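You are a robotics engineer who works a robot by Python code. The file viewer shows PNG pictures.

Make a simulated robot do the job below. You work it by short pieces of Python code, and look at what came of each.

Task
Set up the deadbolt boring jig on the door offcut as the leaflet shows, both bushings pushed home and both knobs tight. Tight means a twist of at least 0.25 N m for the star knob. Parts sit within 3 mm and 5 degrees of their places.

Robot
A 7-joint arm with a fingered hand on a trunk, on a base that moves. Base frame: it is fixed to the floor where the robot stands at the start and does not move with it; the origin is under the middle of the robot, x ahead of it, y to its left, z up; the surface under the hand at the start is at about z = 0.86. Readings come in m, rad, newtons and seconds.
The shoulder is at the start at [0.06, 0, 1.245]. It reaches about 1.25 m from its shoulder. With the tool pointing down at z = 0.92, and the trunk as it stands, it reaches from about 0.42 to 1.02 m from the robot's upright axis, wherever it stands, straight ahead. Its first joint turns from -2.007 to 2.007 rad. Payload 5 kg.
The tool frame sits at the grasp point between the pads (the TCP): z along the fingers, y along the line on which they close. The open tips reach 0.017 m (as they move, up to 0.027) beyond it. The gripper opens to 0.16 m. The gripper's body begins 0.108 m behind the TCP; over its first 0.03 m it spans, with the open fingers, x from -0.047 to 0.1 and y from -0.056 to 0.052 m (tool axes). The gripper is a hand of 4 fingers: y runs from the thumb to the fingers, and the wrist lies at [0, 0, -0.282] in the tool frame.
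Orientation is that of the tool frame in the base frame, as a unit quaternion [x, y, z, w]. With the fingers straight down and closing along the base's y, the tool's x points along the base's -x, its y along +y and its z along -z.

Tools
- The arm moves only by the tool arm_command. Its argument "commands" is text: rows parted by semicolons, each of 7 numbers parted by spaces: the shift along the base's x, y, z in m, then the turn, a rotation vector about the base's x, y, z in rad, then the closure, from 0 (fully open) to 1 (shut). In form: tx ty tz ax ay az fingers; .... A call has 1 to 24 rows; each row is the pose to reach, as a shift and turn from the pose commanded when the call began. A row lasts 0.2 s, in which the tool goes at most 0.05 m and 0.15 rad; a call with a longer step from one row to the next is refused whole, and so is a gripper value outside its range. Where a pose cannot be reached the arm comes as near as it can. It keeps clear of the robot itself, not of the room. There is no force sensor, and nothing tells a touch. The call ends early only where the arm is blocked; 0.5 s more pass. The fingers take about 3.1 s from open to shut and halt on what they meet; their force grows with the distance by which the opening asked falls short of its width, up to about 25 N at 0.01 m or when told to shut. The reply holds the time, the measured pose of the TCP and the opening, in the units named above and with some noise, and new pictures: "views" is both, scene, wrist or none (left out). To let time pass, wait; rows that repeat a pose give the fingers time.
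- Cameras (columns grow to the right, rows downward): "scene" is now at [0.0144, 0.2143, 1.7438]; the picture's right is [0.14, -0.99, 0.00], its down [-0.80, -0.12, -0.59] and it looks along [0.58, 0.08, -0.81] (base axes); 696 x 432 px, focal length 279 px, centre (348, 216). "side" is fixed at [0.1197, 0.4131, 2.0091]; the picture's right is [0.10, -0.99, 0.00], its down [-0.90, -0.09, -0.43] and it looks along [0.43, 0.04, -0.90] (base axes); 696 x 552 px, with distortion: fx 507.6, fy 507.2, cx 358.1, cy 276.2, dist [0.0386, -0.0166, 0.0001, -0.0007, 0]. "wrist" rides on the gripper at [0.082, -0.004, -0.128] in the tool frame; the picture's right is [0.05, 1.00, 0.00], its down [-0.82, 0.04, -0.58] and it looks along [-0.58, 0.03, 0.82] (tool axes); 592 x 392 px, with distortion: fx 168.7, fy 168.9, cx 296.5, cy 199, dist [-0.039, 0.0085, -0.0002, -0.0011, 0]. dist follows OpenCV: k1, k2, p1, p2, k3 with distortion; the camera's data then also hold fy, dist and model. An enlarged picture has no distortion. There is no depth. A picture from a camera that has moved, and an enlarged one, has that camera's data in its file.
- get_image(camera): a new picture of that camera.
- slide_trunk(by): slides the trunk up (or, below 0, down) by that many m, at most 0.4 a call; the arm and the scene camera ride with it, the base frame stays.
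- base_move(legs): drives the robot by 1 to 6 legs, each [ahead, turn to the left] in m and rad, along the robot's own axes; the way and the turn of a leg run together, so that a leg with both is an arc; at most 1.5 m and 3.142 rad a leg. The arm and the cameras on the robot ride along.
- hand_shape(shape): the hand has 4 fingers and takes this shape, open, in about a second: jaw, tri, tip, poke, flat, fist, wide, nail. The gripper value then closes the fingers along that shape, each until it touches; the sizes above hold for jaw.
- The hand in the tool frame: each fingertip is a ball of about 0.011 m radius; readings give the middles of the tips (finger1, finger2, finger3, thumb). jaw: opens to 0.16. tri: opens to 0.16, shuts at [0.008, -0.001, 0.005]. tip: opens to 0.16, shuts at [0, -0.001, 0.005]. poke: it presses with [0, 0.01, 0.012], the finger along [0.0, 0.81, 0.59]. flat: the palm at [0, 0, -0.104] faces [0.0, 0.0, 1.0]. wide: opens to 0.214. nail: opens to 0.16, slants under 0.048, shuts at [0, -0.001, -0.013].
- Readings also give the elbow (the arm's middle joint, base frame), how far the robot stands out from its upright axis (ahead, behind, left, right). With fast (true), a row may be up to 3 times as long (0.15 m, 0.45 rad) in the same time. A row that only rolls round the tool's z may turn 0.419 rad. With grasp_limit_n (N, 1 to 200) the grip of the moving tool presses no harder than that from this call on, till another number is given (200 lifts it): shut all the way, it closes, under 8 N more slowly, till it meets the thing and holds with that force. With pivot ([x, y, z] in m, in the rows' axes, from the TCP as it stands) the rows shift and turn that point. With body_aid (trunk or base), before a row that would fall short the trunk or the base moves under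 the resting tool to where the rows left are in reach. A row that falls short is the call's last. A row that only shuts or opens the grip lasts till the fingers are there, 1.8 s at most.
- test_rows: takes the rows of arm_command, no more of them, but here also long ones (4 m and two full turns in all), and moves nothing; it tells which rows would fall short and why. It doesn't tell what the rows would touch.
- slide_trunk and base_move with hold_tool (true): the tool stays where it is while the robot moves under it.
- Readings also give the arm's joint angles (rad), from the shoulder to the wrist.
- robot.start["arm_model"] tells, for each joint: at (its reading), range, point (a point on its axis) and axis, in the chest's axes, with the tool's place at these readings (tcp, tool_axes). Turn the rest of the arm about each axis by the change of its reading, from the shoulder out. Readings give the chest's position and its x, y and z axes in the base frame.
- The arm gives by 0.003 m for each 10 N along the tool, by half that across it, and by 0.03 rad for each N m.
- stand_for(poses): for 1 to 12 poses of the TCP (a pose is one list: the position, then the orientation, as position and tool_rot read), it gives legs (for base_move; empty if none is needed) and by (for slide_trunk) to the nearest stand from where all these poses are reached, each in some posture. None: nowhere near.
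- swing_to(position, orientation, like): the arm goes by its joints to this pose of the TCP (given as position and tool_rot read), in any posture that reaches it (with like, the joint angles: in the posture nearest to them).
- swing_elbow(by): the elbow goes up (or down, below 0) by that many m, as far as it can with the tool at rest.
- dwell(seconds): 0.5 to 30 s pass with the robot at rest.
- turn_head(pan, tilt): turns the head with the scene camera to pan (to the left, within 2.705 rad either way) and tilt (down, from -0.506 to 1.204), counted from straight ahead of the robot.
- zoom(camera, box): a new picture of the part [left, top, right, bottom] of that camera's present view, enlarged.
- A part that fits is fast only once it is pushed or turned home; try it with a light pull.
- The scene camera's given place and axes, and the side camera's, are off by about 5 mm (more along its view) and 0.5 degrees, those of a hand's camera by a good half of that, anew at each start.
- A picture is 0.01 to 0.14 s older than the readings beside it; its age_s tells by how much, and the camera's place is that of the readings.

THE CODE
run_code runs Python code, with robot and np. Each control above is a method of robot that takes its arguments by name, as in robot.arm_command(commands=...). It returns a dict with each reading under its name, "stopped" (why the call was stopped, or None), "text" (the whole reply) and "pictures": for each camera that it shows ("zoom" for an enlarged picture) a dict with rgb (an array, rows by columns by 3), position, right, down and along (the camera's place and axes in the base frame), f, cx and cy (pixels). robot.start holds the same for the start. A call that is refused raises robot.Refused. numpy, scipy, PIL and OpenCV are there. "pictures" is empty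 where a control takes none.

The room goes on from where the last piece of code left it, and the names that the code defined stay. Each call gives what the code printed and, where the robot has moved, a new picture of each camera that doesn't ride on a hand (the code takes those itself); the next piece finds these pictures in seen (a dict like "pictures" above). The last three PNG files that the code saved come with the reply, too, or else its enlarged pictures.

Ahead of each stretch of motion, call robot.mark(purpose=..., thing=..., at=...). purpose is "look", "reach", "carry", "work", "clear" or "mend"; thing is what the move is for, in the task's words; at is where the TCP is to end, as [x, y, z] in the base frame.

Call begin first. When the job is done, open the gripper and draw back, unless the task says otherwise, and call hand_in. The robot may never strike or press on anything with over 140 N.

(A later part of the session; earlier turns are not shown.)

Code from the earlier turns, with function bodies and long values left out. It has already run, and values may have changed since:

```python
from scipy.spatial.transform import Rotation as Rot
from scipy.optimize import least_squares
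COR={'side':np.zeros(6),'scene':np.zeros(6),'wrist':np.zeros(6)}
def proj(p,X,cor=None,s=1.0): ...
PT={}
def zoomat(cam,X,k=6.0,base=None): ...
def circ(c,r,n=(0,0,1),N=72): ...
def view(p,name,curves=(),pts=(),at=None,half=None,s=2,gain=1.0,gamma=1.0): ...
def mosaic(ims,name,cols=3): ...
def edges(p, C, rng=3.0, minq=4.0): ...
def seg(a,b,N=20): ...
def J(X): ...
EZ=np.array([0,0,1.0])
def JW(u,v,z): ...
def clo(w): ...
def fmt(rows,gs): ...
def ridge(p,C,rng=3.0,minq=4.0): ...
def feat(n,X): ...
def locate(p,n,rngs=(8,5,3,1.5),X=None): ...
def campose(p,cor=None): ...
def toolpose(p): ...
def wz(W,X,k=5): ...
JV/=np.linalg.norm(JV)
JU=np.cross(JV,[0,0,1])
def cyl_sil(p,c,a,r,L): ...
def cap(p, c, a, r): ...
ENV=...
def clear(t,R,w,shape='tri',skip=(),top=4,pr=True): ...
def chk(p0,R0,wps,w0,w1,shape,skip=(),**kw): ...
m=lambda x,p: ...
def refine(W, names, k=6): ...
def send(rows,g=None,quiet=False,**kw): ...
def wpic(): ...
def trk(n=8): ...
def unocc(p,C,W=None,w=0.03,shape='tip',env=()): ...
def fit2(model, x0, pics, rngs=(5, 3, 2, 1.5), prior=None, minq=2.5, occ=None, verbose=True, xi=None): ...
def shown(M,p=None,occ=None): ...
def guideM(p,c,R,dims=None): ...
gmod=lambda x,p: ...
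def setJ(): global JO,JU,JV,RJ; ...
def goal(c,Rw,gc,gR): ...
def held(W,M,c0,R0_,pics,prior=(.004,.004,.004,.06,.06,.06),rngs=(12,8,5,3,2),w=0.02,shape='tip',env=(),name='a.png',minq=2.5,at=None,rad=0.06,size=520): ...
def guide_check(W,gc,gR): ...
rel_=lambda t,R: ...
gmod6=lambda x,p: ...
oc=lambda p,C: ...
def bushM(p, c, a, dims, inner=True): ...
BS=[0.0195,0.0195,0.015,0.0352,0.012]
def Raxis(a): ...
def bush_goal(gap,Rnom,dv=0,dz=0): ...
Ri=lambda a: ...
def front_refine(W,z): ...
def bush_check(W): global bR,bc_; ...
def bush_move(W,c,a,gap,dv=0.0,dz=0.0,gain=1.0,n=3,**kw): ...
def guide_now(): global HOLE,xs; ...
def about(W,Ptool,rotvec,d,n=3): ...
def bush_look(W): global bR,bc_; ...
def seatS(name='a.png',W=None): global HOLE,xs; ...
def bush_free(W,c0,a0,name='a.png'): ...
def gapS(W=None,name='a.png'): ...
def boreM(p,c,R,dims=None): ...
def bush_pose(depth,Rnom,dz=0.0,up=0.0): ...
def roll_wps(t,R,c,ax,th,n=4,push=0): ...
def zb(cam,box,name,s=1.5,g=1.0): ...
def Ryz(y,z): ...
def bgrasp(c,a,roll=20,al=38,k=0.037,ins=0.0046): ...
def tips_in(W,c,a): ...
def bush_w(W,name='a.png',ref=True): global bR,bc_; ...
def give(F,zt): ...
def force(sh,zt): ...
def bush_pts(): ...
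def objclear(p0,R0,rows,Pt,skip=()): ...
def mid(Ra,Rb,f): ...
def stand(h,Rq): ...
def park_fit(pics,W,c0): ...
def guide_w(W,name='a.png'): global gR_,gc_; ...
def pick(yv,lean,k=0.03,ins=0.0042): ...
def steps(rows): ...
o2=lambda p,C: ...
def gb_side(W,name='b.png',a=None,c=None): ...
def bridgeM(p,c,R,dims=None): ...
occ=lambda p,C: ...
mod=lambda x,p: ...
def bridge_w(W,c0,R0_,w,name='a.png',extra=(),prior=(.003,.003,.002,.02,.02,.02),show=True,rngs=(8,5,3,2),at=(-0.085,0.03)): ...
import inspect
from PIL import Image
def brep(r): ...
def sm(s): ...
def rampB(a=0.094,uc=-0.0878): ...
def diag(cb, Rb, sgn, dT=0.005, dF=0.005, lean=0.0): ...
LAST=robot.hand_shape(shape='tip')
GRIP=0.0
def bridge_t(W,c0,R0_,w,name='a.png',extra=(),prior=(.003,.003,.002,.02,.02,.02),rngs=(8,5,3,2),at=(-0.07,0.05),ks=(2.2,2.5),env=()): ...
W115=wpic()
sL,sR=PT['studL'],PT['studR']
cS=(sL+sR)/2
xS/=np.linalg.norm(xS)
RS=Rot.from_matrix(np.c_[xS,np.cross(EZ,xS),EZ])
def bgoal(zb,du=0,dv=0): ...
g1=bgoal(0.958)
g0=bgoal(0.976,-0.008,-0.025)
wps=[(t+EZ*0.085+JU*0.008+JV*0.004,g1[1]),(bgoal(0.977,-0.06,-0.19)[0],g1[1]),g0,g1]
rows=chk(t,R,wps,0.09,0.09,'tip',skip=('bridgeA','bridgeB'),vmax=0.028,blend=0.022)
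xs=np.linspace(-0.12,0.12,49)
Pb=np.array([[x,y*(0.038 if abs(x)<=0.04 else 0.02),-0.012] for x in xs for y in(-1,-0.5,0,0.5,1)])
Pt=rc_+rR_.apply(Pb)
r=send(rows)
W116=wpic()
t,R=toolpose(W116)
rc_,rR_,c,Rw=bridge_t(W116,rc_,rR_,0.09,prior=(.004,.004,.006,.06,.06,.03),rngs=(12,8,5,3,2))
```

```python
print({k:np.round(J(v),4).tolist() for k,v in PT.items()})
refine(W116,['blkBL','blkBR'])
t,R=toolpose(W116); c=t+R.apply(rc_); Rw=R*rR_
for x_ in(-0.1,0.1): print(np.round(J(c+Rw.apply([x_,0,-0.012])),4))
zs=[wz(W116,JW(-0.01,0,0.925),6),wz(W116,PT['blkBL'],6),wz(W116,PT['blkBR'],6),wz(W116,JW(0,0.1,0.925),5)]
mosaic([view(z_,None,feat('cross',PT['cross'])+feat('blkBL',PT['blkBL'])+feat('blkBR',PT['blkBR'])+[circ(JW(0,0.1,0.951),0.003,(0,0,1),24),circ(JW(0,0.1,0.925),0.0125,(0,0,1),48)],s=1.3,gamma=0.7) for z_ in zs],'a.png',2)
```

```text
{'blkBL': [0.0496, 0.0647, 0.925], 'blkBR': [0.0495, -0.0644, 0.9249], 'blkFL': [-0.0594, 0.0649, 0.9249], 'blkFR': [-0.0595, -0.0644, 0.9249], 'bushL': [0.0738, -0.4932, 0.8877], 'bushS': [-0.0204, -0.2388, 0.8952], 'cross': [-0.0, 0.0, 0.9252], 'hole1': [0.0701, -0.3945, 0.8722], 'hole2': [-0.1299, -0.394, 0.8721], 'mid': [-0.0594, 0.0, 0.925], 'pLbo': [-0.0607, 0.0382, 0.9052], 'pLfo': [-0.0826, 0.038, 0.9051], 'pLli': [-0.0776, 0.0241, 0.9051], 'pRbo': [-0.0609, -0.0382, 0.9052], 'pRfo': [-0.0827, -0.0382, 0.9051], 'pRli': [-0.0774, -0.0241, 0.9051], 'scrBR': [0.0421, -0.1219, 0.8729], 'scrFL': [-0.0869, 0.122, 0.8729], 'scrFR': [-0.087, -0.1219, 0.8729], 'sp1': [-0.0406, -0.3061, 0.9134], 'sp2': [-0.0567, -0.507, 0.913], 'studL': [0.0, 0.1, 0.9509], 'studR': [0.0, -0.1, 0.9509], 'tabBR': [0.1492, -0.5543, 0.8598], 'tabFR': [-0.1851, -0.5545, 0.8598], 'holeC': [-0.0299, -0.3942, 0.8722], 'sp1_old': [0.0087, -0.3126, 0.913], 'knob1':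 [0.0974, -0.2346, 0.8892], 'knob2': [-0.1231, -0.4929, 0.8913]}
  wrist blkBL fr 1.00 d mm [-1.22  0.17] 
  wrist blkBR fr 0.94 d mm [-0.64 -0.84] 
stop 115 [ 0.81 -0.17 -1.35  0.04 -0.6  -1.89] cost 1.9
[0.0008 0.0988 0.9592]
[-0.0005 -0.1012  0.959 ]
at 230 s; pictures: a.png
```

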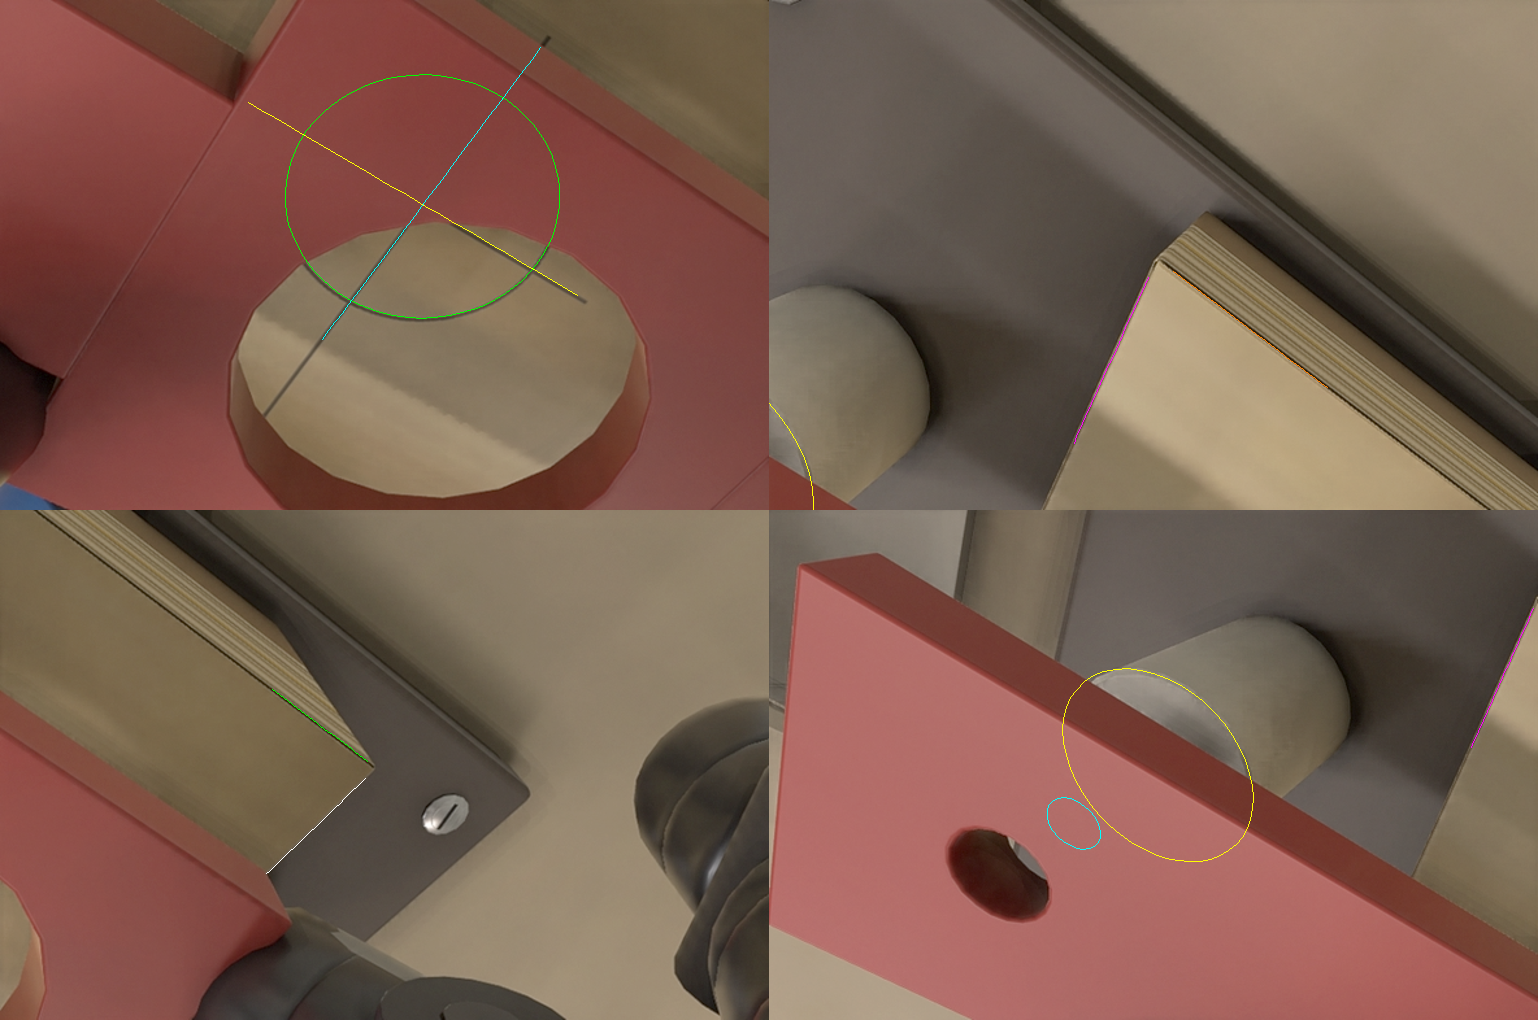

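```python
def refine2(W,pics,ridges,edges_,vis=None,prior=(.002,.002,.002,.004,.004,.004)):
    d=np.array(COR.get(W['stop'],np.zeros(6)),float)
    for rg in (8,5,3):
        COR[W['stop']]=d; E=[]
        for p in pics:
            for kind,Cs in((ridge,ridges),(edges,edges_)):
                for C in Cs:
                    uv=proj(p,C); H,Wd=p['rgb'].shape[:2]; m=(uv[:,0]>10)&(uv[:,0]<Wd-10)&(uv[:,1]>10)&(uv[:,1]<H-10)
                    if vis: m&=vis(p,C)
                    if m.sum()<3: continue
                    q,n,ok=kind(p,C,rg,3.0); ok=ok&m
                    if ok.sum()>2: E.append((p,C[ok],q[ok],n[ok],1.0/np.sqrt(max(1,ok.sum()/4))))
        def f(x):
            cor=dict(COR); cor[W['stop']]=x
            return np.concatenate([((proj(p,C,cor)-q)*n).sum(1)*w_/0.5 for p,C,q,n,w_ in E]+[x/np.array(prior)])
        s=least_squares(f,d,x_scale=0.001,loss='soft_l1',f_scale=1); d=s.x
    COR[W['stop']]=d; print('stop',np.round(d*1000,2),'n',[len(e[1]) for e in E],'cost',round(s.cost,1))
def thru_bridge(p,C,c,Rw,m=0.0015):
    # True where the line of sight is not blocked by the bridge
    o=Rw.inv().apply(campose(p)[0]-c); Q=Rw.inv().apply(C-c); ok=np.ones(len(C),bool)
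    for z_ in(0,-0.006,-0.012):
        a=(z_-o[2])/(Q[:,2]-o[2]); X=o+(Q-o)*a[:,None]
        ins=((abs(X[:,0])<0.12+m)&(abs(X[:,1])<0.02+m)|(abs(X[:,0])<0.038+m)&(abs(X[:,1])<0.038+m))&(np.hypot(X[:,0],X[:,1])>0.0243-m)
        ok&=~(ins&(a<1))
    return ok
cr=PT['cross']; RID=[circ(cr,0.0195),seg(cr-0.05*JU,cr+0.028*JU,40),seg(cr-0.028*JV,cr+0.028*JV,30)]
EDG=feat('blkBL',PT['blkBL'])+feat('blkBR',PT['blkBR'])
for it in range(2):
    refine2(W116,zs[:3],RID,EDG,vis=lambda p,C:thru_bridge(p,C,c,Rw))
    t,R=toolpose(W116); c=t+R.apply(rc_); Rw=R*rR_
    for x_ in(-0.1,0.1): print(np.round(J(c+Rw.apply([x_,0,-0.012])),4))
mosaic([view(z_,None,RID+EDG+[circ(JW(0,0.1,0.951),0.003,(0,0,1),24),circ(JW(0,0.1,0.925),0.012,(0,0,1),48),circ(JW(0,0.1,0.872),0.012,(0,0,1),48)],s=1.3,gamma=0.7) for z_ in zs],'a.png',2)
```

```text
stop [-0.15 -0.32 -1.57 -0.16 -6.5  -1.61] n [24, 18, 10, 25, 25, 22, 25] cost 20.2
[0.0006 0.0986 0.9585]
[-0.0006 -0.1013  0.9585]
stop [-0.15 -0.32 -1.57 -0.16 -6.5  -1.61] n [24, 18, 10, 25, 25, 22, 25] cost 20.2
[0.0006 0.0986 0.9585]
[-0.0006 -0.1013  0.9585]
at 230 s; pictures: a.png
```

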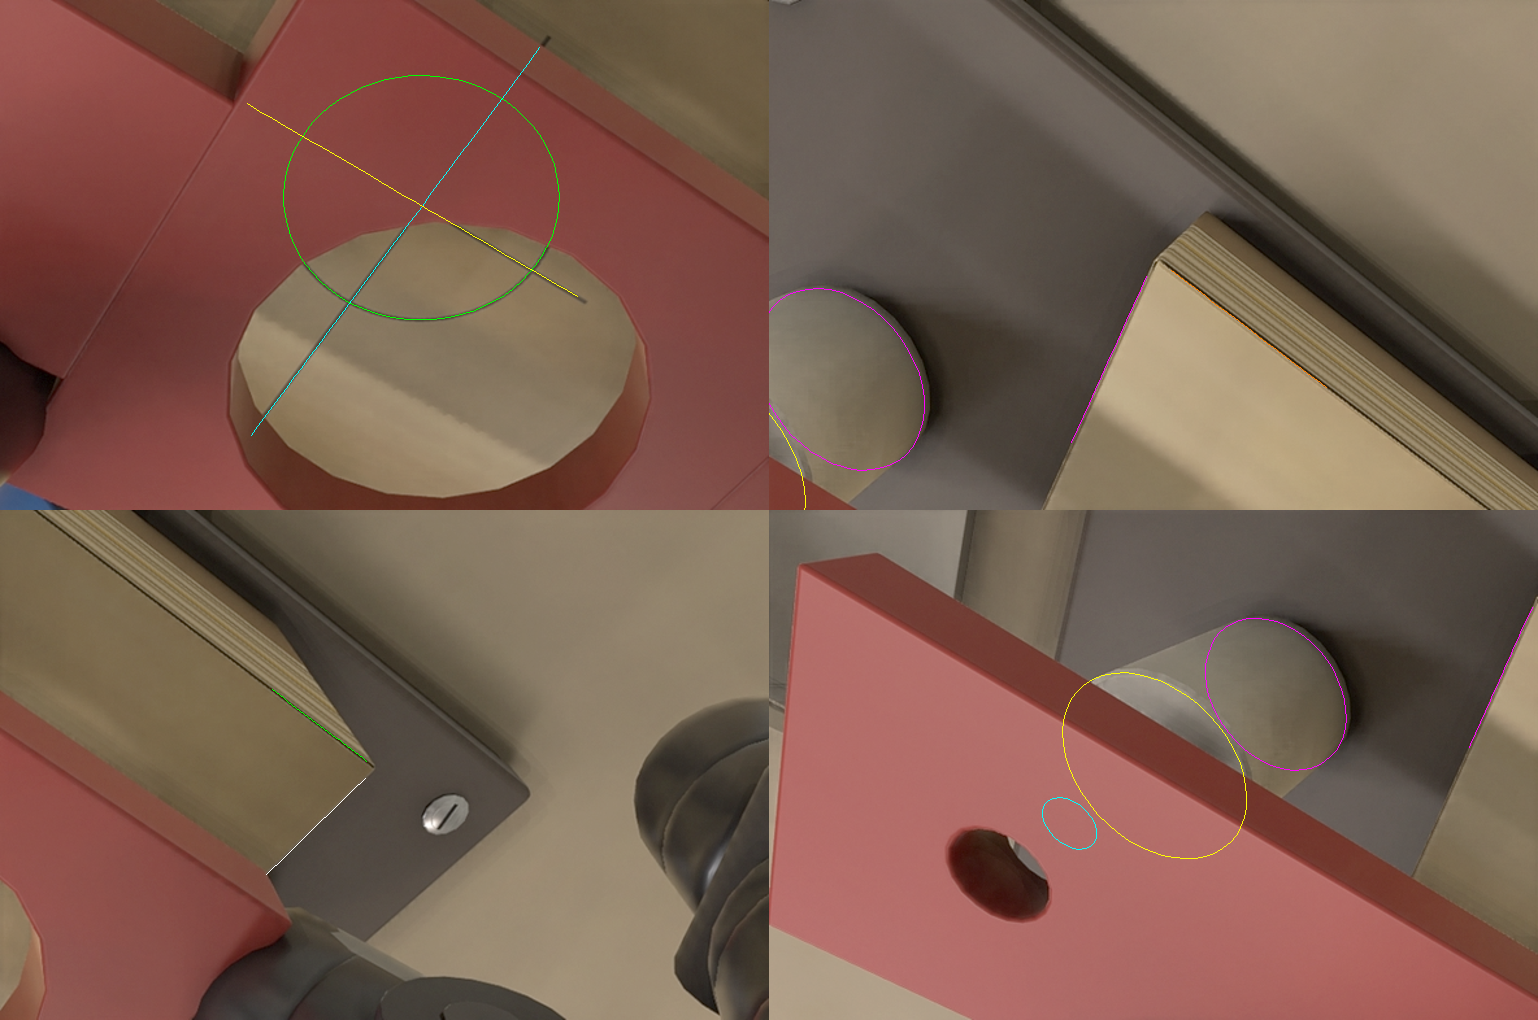

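```python
g1=bgoal(0.9455); print(np.round(J(g1[0])-J(t),4),np.round(np.degrees((g1[1]*R.inv()).as_rotvec()),2))
d=g1[0]-t; rv=(g1[1]*R.inv()).as_rotvec()
rows=[np.r_[d[0]*a_,d[1]*a_,d[2]*b_,rv*a_] for a_,b_ in((0.6,0.1),(1,0.3),(1,0.55),(1,0.8),(1,1))]
r=send(rows)
def bstate(k=None):
    global t,R,c,Rw,rc_,rR_
    W=wpic(); t,R=toolpose(W)
    rc_,rR_,c,Rw=bridge_t(W,rc_,rR_,0.09,prior=(.004,.004,.006,.06,.06,.03),rngs=(12,8,5,3,2))
    zs=[wz(W,JW(-0.01,0,0.925),6),wz(W,PT['blkBL'],6),wz(W,PT['blkBR'],6)]
    for it in range(2):
        refine2(W,zs,RID,EDG,vis=lambda p,C:thru_bridge(p,C,c,Rw)); t,R=toolpose(W); c=t+R.apply(rc_); Rw=R*rR_
    brep(LAST)
    for x_ in(-0.1,0.1): print(np.round(J(c+Rw.apply([x_,0,-0.012])),4))
    mosaic([view(wz(W,c+Rw.apply([x_,0,0]),6),None,s=1.3,gamma=0.7) for x_ in(-0.1,0.1)],'b.png',2)
    return W
W117=bstate()
```

```text
[ 0.0001  0.0014 -0.013 ] [-0.05  0.26  0.35]
{'t': 231.1, 'stopped': None, 'position': [0.6503, 0.5068, 0.9598], 'tool_rot': [0.924, 0.377, -0.042, 0.037], 'opening': 0.0974, 'joint angles': [-0.99, 0.984, -0.452, 1.342, 0.389, 1.011, 1.271]}
tips [[0.0297, 0.0951, 0.0038], [-0.0006, 0.0501, 0.0069], [-0.03, 0.0981, 0.004], [-0.0003, -0.0598, 0.0039]] chest [-0.0, 0.0012, 1.2444]
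fit [-0.     -0.0001 -0.0001  0.0014 -0.0014  0.0013] n [214, 189] med 0.32
stop [-0.02 -1.56 -1.29 -1.1  -3.24 -3.36] n [32, 20, 18, 22, 25, 22, 25] cost 8.8
stop [-0.03 -1.56 -1.28 -1.09 -3.28 -3.34] n [32, 20, 17, 21, 25, 22, 25] cost 8.9
bridge [-0.0011  0.0007  0.9574] [ -0.23   0.11 -77.59] tool [ 0.0014 -0.0033  0.9585] [177.69   5.97  44.23]
[[ 0.0693  0.0777 -0.0015]
 [ 0.0474  0.028  -0.0035]
 [ 0.1032  0.0288  0.0045]
 [-0.0461 -0.0298 -0.0054]]
in tool [ 0.0002 -0.0048  0.0009] [-176.37   -5.22  121.77]
[-0.0013  0.1007  0.9456]
[-0.0009 -0.0993  0.9452]
at 231 s; pictures: scene, side, a.png, b.png
```

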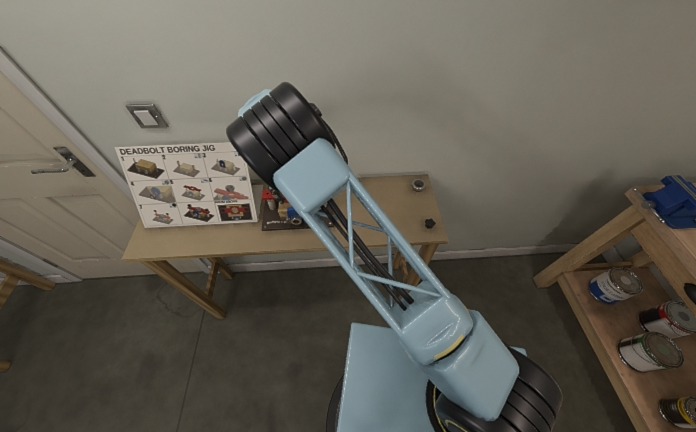

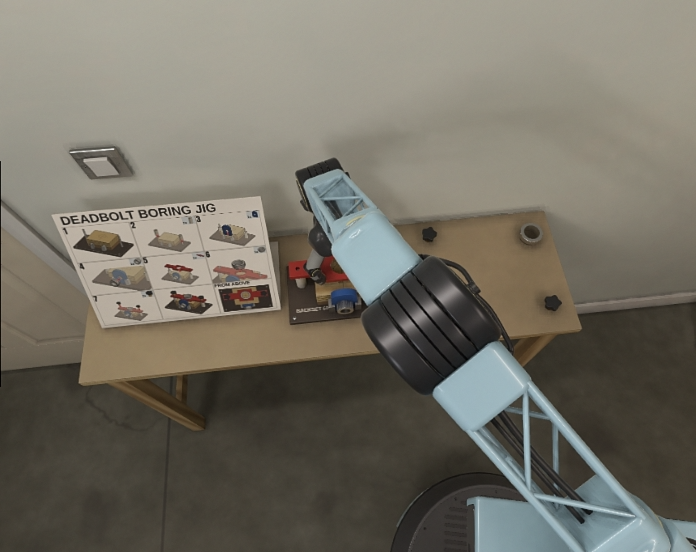

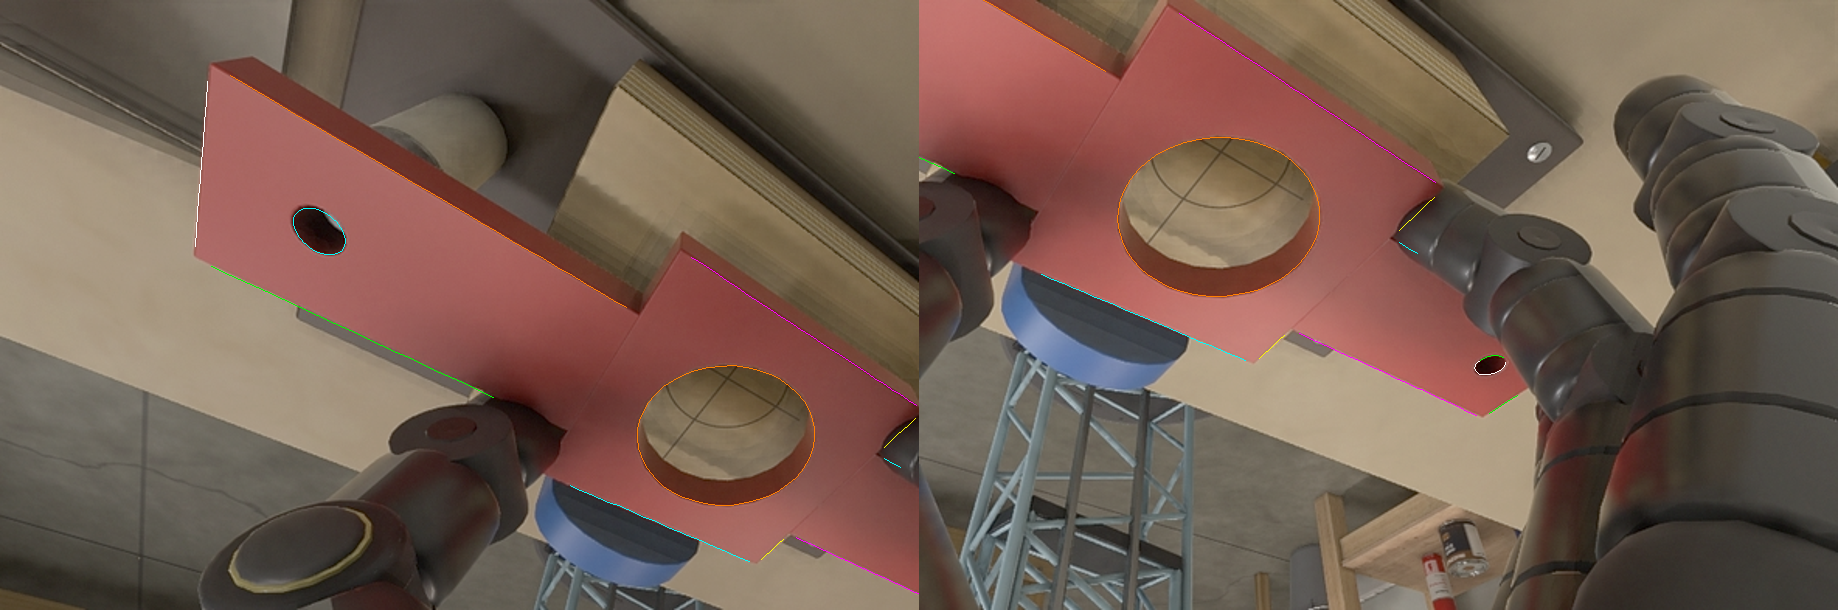

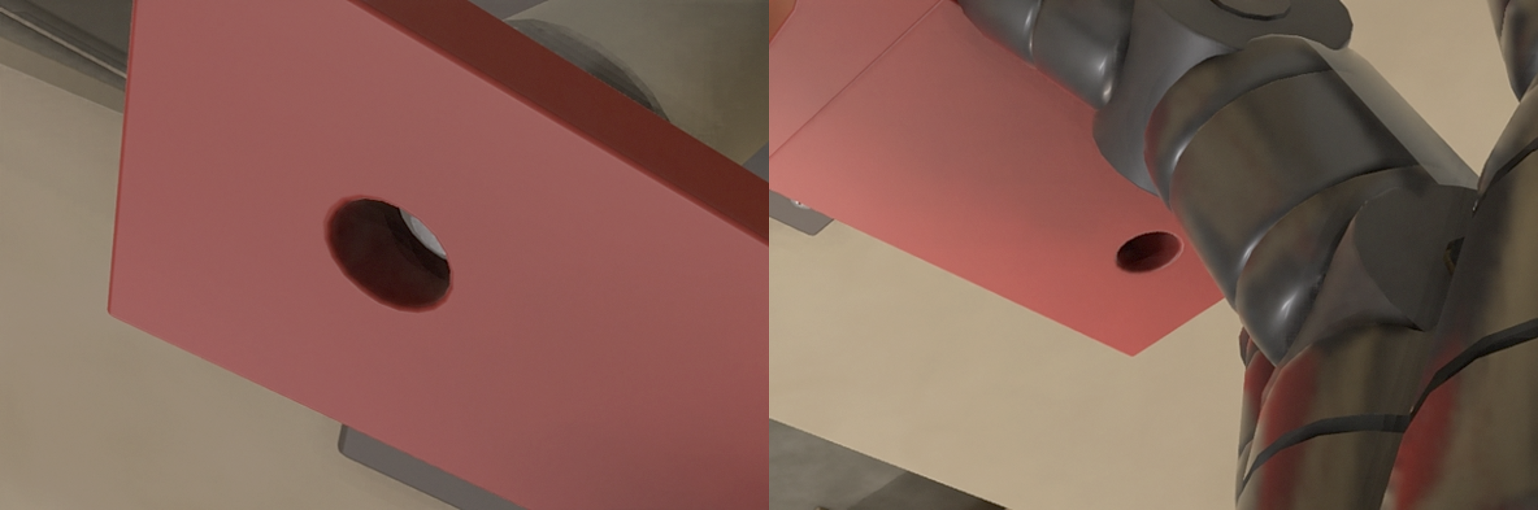

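```python
d=JU*0.0009-JV*0.0005-EZ*0.0158
rows=[np.r_[d[0]*a_,d[1]*a_,d[2]*b_,0,0,0] for a_,b_ in((0.7,0.15),(1,0.45),(1,0.78),(1,1))]
r=send(rows)
W118=bstate()
```

```text
{'t': 232.0, 'stopped': None, 'position': [0.6513, 0.5061, 0.9466], 'tool_rot': [0.925, 0.376, -0.044, 0.038], 'opening': 0.0974, 'joint angles': [-0.984, 1.005, -0.445, 1.332, 0.393, 1.002, 1.271]}
tips [[0.0297, 0.0951, 0.0038], [-0.0006, 0.0501, 0.0069], [-0.03, 0.0981, 0.004], [-0.0003, -0.0598, 0.0039]] chest [-0.0006, 0.0006, 1.2446]
fit [ 0.0001 -0.0004 -0.0003 -0.0231  0.0218 -0.0009] n [198, 176] med 0.36
stop [-0.65 -0.69 -0.68 -0.8  -1.41 -2.14] n [43, 22, 21, 21, 25, 15, 25] cost 19.5
stop [-0.66 -0.73 -0.65 -0.54 -1.56 -2.29] n [42, 21, 21, 21, 25, 15, 25] cost 18.9
bridge [-0.0001  0.0006  0.9435] [ -1.86  -1.01 -77.67] tool [ 0.0024 -0.003   0.945 ] [177.68   6.12  44.19]
[[ 0.0688  0.0778 -0.0004]
 [ 0.0469  0.0282 -0.0033]
 [ 0.1028  0.0289  0.0037]
 [-0.0465 -0.0297 -0.005 ]]
in tool [-0.     -0.0044  0.0013] [-177.89   -4.2   121.88]
[-0.0006  0.1004  0.9298]
[-0.0004 -0.0996  0.9333]
at 232 s; pictures: scene, side, a.png, b.png
```

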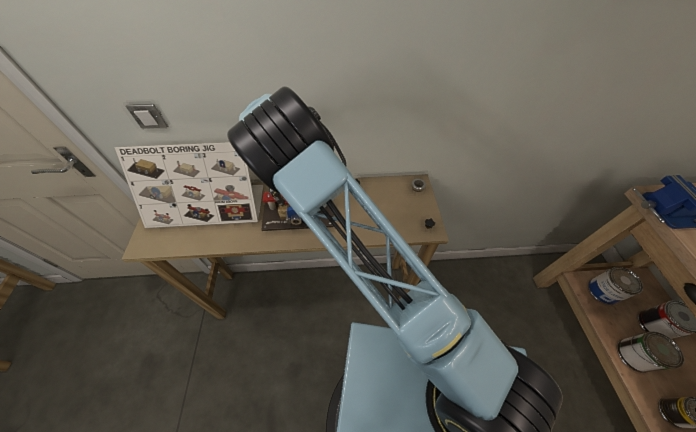

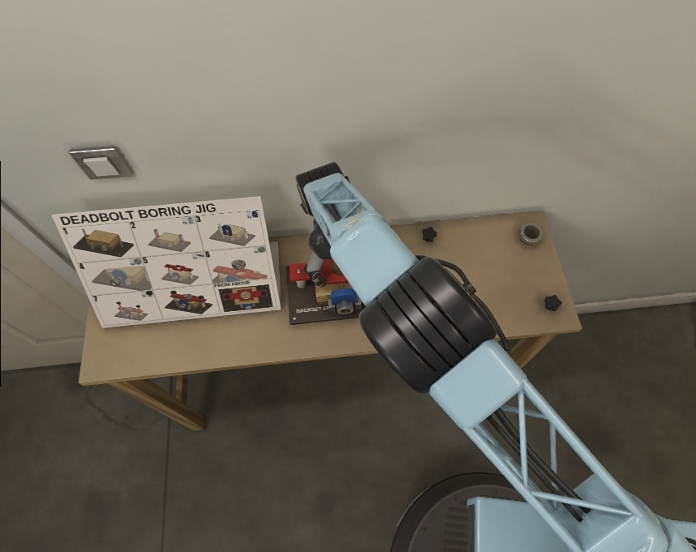

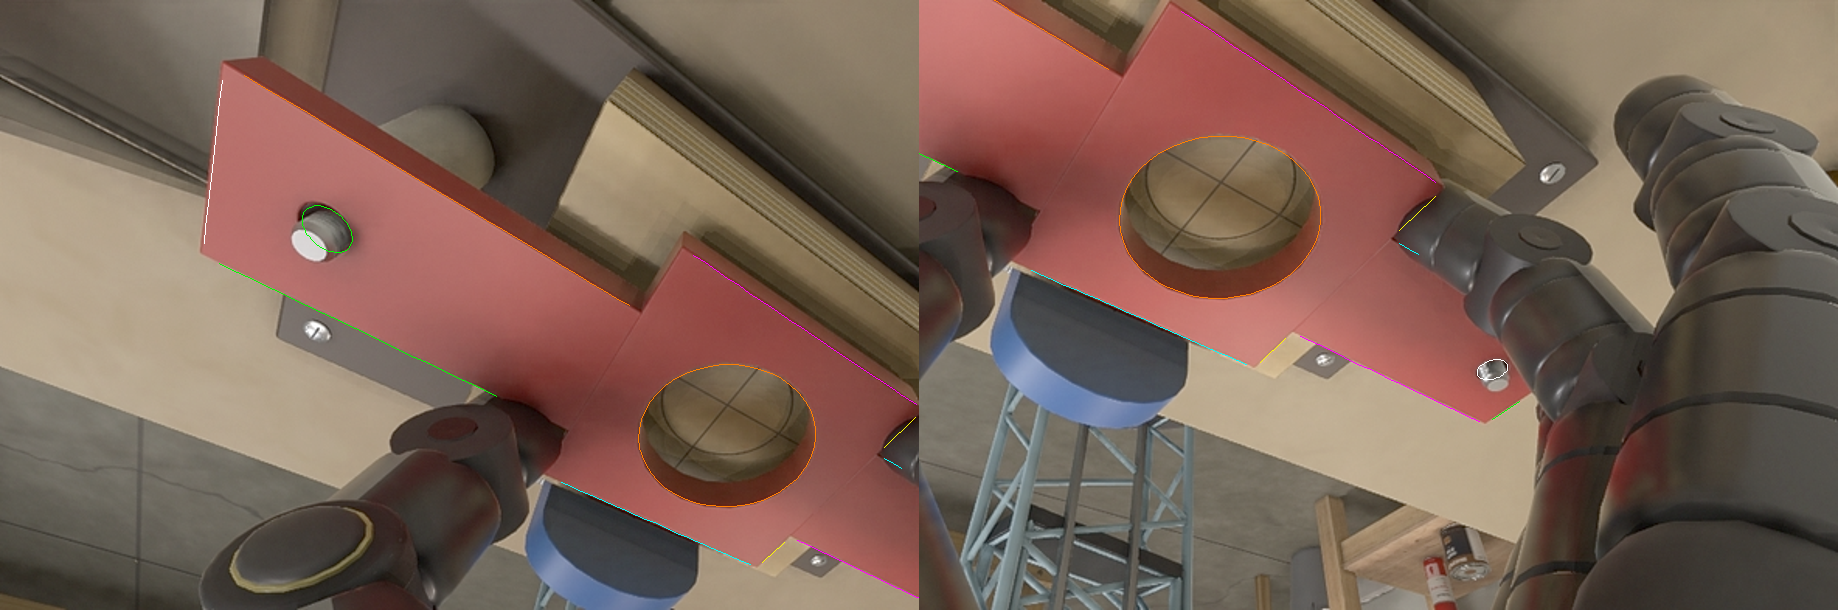

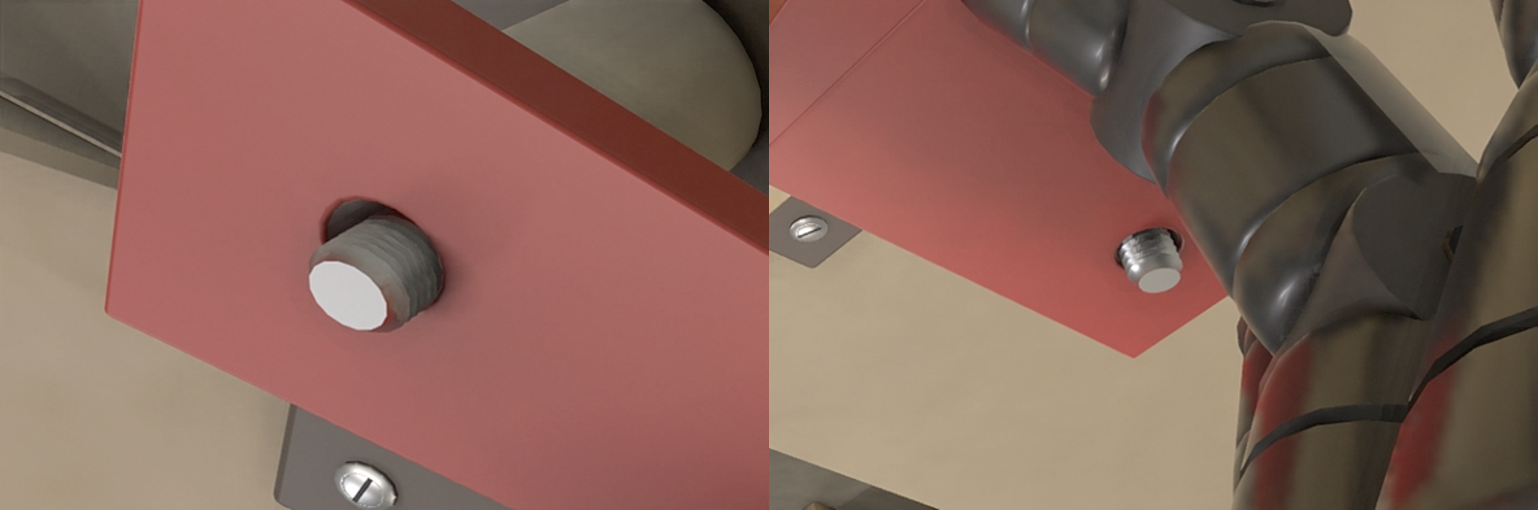

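```python
robot.mark(purpose='clear',thing='bridge',at=[float(x) for x in t+EZ*0.04])
r=send([np.zeros(6),np.r_[EZ*0.001,0,0,0]],[clo(0.092),clo(0.104)])
W119=wpic(); t,R=toolpose(W119)
cF=JW(0,0,0.937)
rc_,rR_,c,Rw=bridge_t(W119,R.inv().apply(cF-t),R.inv()*RS,0.104,prior=(.004,.004,.006,.06,.06,.03),rngs=(16,8,5,3,2))
zs=[wz(W119,JW(-0.01,0,0.925),6),wz(W119,PT['blkBL'],6),wz(W119,PT['blkBR'],6)]
refine2(W119,zs,RID,EDG,vis=lambda p,C:thru_bridge(p,C,c,Rw)); t,R=toolpose(W119); c=t+R.apply(rc_); Rw=R*rR_
brep(r)
for x_ in(-0.1,0.1): print(np.round(J(c+Rw.apply([x_,0,-0.012])),4))
zb=zoomat('side',PT['bushL'],6); zc=zoomat('scene',PT['bushL'],6)
mosaic([view(zb,None,at=PT['bushL'],half=170,s=2.4,gamma=0.8),view(zc,None,at=PT['bushL'],half=120,s=3.4,gamma=0.8)],'b.png',2)
zl=zoomat('side',JW(0.0,0.21,0.96),4); view(zl,'c.png',s=2,gamma=1)
```

```text
{'t': 233.0, 'stopped': None, 'position': [0.6515, 0.5065, 0.9463], 'tool_rot': [0.924, 0.379, -0.043, 0.035], 'opening': 0.1047, 'joint angles': [-0.979, 1.004, -0.44, 1.335, 0.396, 0.998, 1.264]}
tips [[0.0297, 0.0951, 0.0038], [0.0005, 0.0519, 0.0073], [-0.03, 0.0981, 0.004], [0.0005, -0.062, 0.0041]] chest [-0.0005, 0.0008, 1.2445]
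fit [ 0.0008 -0.0003 -0.     -0.0008 -0.0048 -0.0006] n [217, 189] med 0.28
stop [-1.09  0.64 -1.29 -0.81 -2.21 -1.98] n [48, 21, 22, 22, 25, 13, 25] cost 15.7
bridge [-0.0001  0.0004  0.9356] [  0.37  -0.18 -77.87] tool [ 0.0027 -0.0026  0.9446] [178.06   6.    44.4 ]
[[ 0.0678  0.0785  0.0046]
 [ 0.0471  0.0305  0.0031]
 [ 0.102   0.0299  0.0109]
 [-0.0492 -0.0304  0.0031]]
in tool [ 0.0002 -0.0043  0.0089] [-175.58   -4.67  122.21]
[0.0003 0.1004 0.9233]
[-0.0003 -0.0996  0.9239]
at 233 s; pictures: scene, side, a.png, b.png, c.png
```

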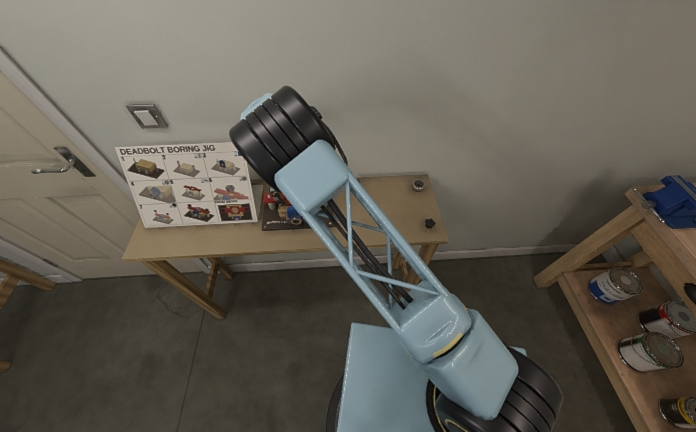

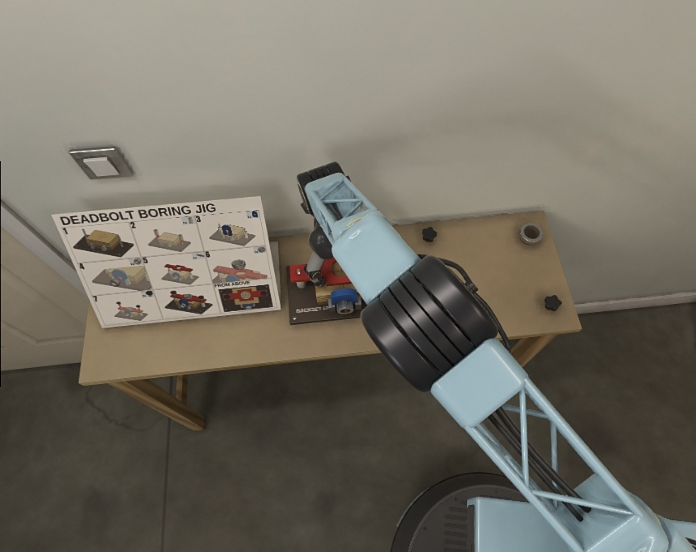

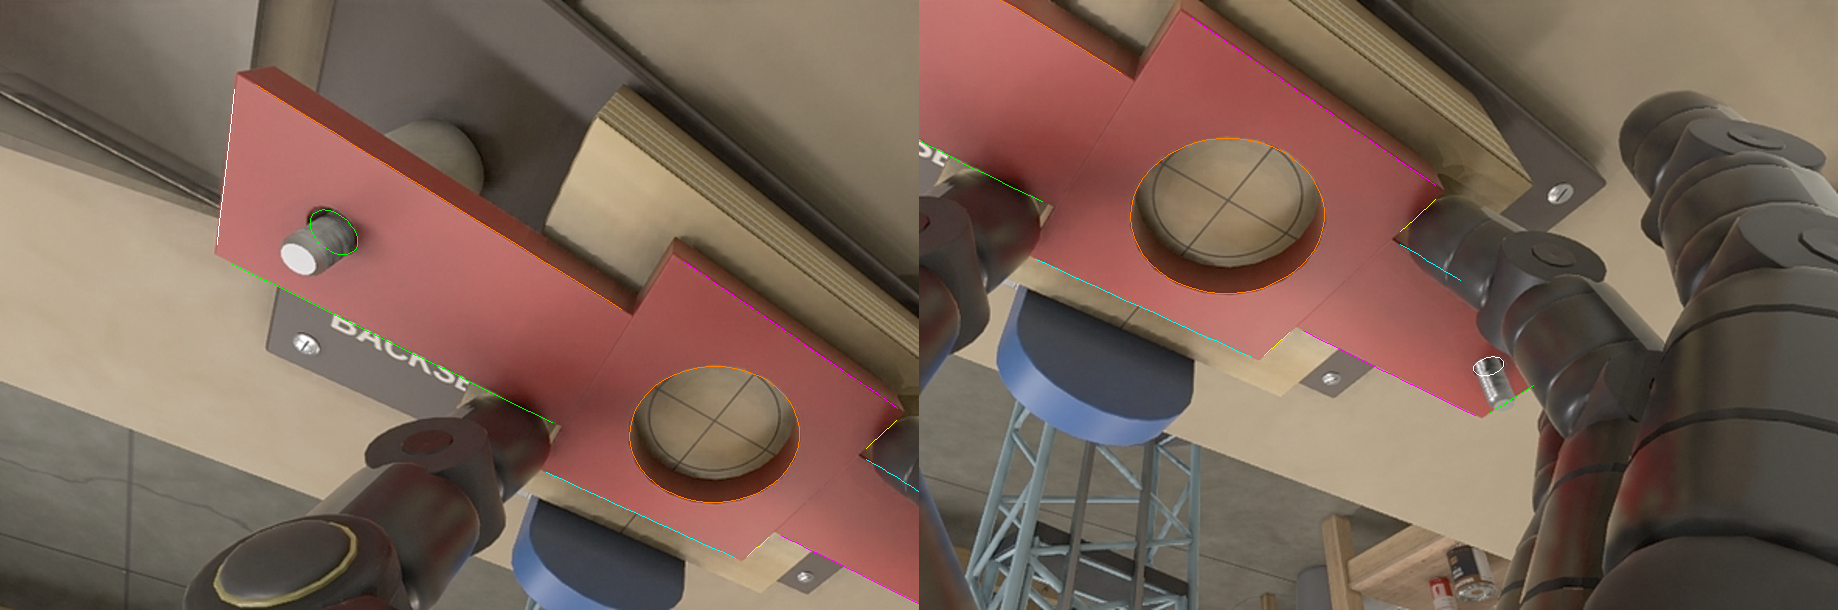

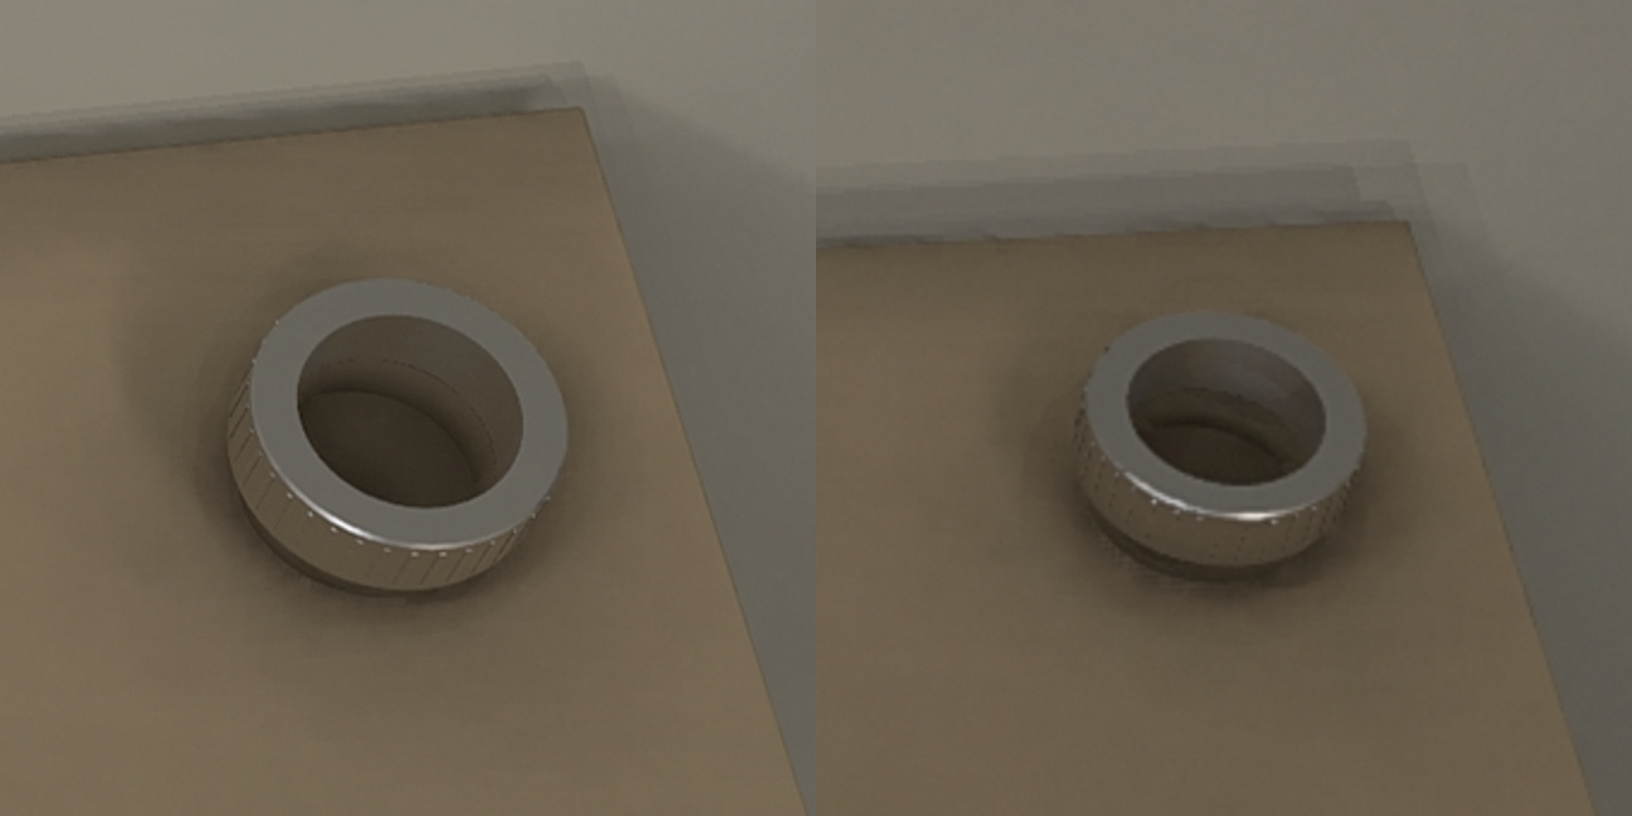

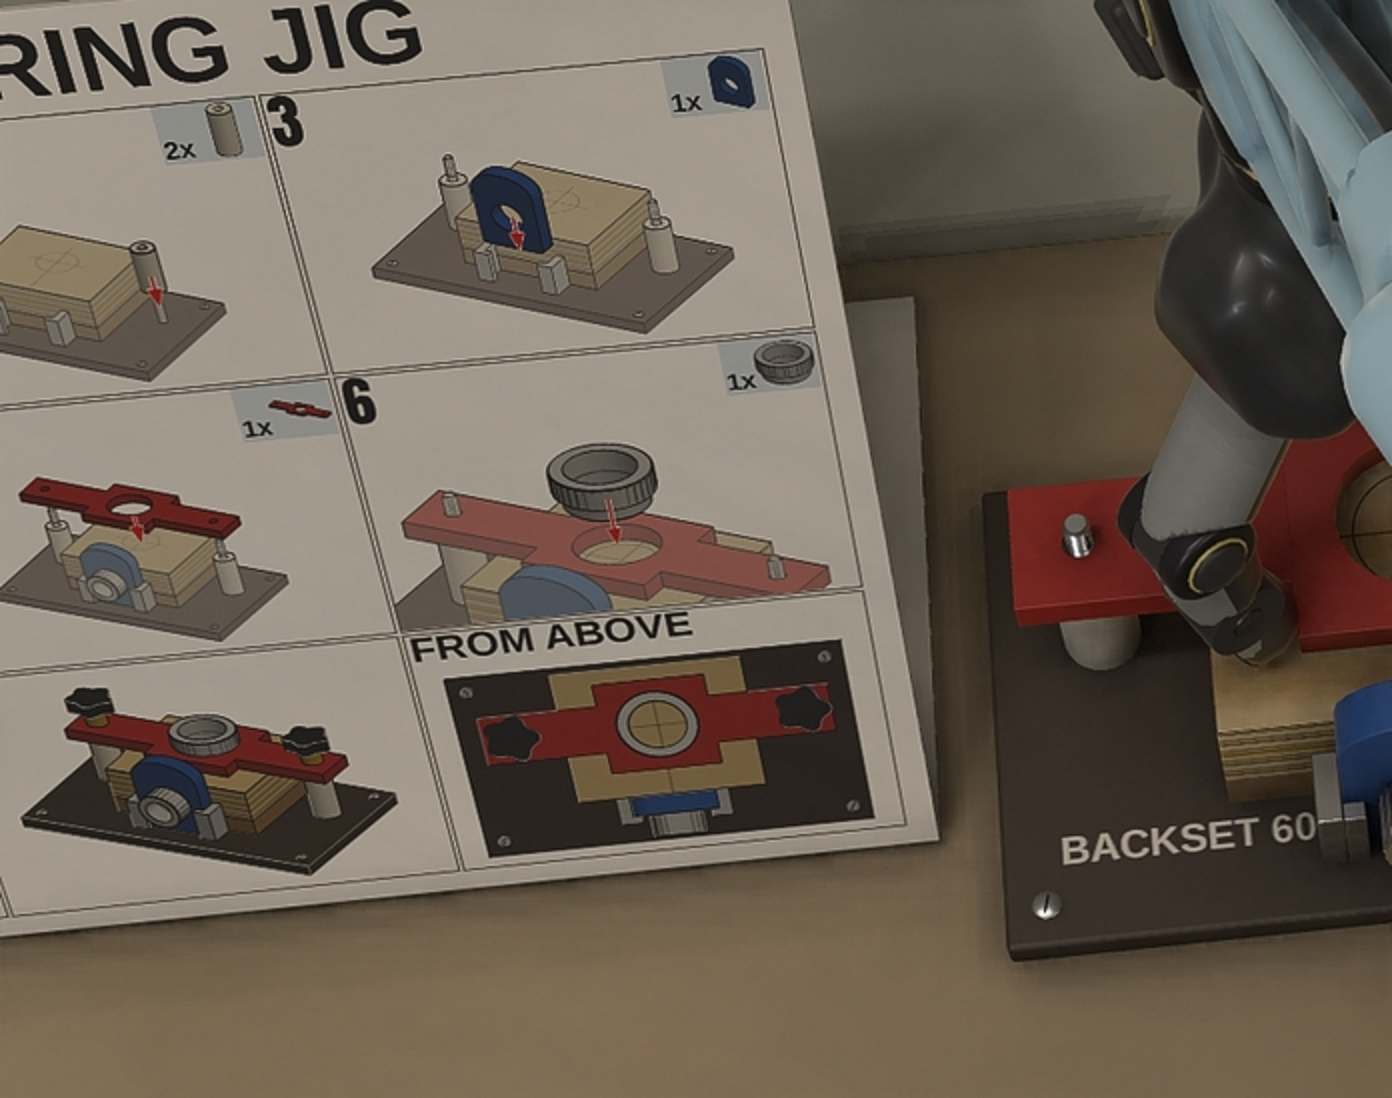

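```python
def jbox(u0,u1,v0,v1,z0,z1):
    cc=JW((u0+u1)/2,(v0+v1)/2,(z0+z1)/2); Rm=np.c_[JU,JV,EZ]; h=np.array([u1-u0,v1-v0,z1-z0])/2
    def f(P):
        q=abs((P-cc)@Rm)-h; return np.linalg.norm(np.maximum(q,0),axis=1)+np.minimum(q.max(1),0)
    return f
def jcyl(cc,r_,z0,z1):
    def f(P):
        q=np.c_[np.linalg.norm(P[:,:2]-np.array(cc[:2]),axis=1)-r_,abs(P[:,2]-(z0+z1)/2)-(z1-z0)/2]; return np.linalg.norm(np.maximum(q,0),axis=1)+np.minimum(q.max(1),0)
    return f
ENV['bridgeA']=jbox(-0.02,0.02,-0.12,0.12,0.925,0.937); ENV['bridgeB']=jbox(-0.038,0.038,-0.038,0.038,0.925,0.937)
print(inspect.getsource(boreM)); print(BS); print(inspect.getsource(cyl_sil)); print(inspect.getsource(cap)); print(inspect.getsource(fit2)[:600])
r_=locate(zb,'bushL'); print(np.round(J(r_[2]),4),r_[1],r_[3])
X=r_[2]
cv=[circ(X,0.020),circ(X,0.029),circ(X-EZ*0.016,0.029),circ(X-EZ*0.016,0.020),circ(X-EZ*0.028,0.024),circ(X-EZ*0.028,0.020)]
mosaic([view(zb,None,cv,at=PT['bushL'],half=120,s=3.4,gamma=0.8),view(zc,None,cv,at=PT['bushL'],half=80,s=5.1,gamma=0.8)],'b.png',2)
```

```text
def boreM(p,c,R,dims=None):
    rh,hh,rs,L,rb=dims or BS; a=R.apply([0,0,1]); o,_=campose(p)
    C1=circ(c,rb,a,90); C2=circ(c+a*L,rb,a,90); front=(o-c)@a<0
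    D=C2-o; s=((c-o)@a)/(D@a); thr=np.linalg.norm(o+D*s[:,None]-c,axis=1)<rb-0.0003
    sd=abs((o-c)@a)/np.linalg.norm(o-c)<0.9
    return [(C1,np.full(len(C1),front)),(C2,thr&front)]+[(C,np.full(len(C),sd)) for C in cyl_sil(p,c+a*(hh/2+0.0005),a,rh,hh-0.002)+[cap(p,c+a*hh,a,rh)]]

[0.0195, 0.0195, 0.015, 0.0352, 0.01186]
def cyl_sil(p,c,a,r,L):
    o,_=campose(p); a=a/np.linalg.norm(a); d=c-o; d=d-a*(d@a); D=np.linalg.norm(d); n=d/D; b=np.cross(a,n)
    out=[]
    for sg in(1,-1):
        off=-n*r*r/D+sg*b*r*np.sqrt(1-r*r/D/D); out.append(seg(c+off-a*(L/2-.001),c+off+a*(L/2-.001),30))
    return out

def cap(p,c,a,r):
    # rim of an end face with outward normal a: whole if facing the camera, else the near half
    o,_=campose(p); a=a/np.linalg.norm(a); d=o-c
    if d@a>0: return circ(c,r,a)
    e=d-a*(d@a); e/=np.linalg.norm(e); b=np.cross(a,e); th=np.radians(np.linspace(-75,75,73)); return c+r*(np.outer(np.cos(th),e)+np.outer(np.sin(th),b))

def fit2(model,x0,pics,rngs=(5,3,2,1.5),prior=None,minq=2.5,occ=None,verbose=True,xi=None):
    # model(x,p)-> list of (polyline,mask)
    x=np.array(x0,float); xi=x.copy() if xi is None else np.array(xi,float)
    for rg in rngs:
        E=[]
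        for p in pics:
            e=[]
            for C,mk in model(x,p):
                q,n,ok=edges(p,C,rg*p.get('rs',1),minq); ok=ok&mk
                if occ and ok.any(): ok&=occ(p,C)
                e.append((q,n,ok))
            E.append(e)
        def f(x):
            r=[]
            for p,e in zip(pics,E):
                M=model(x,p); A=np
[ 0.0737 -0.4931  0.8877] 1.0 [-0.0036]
at 233 s; pictures: b.png
```

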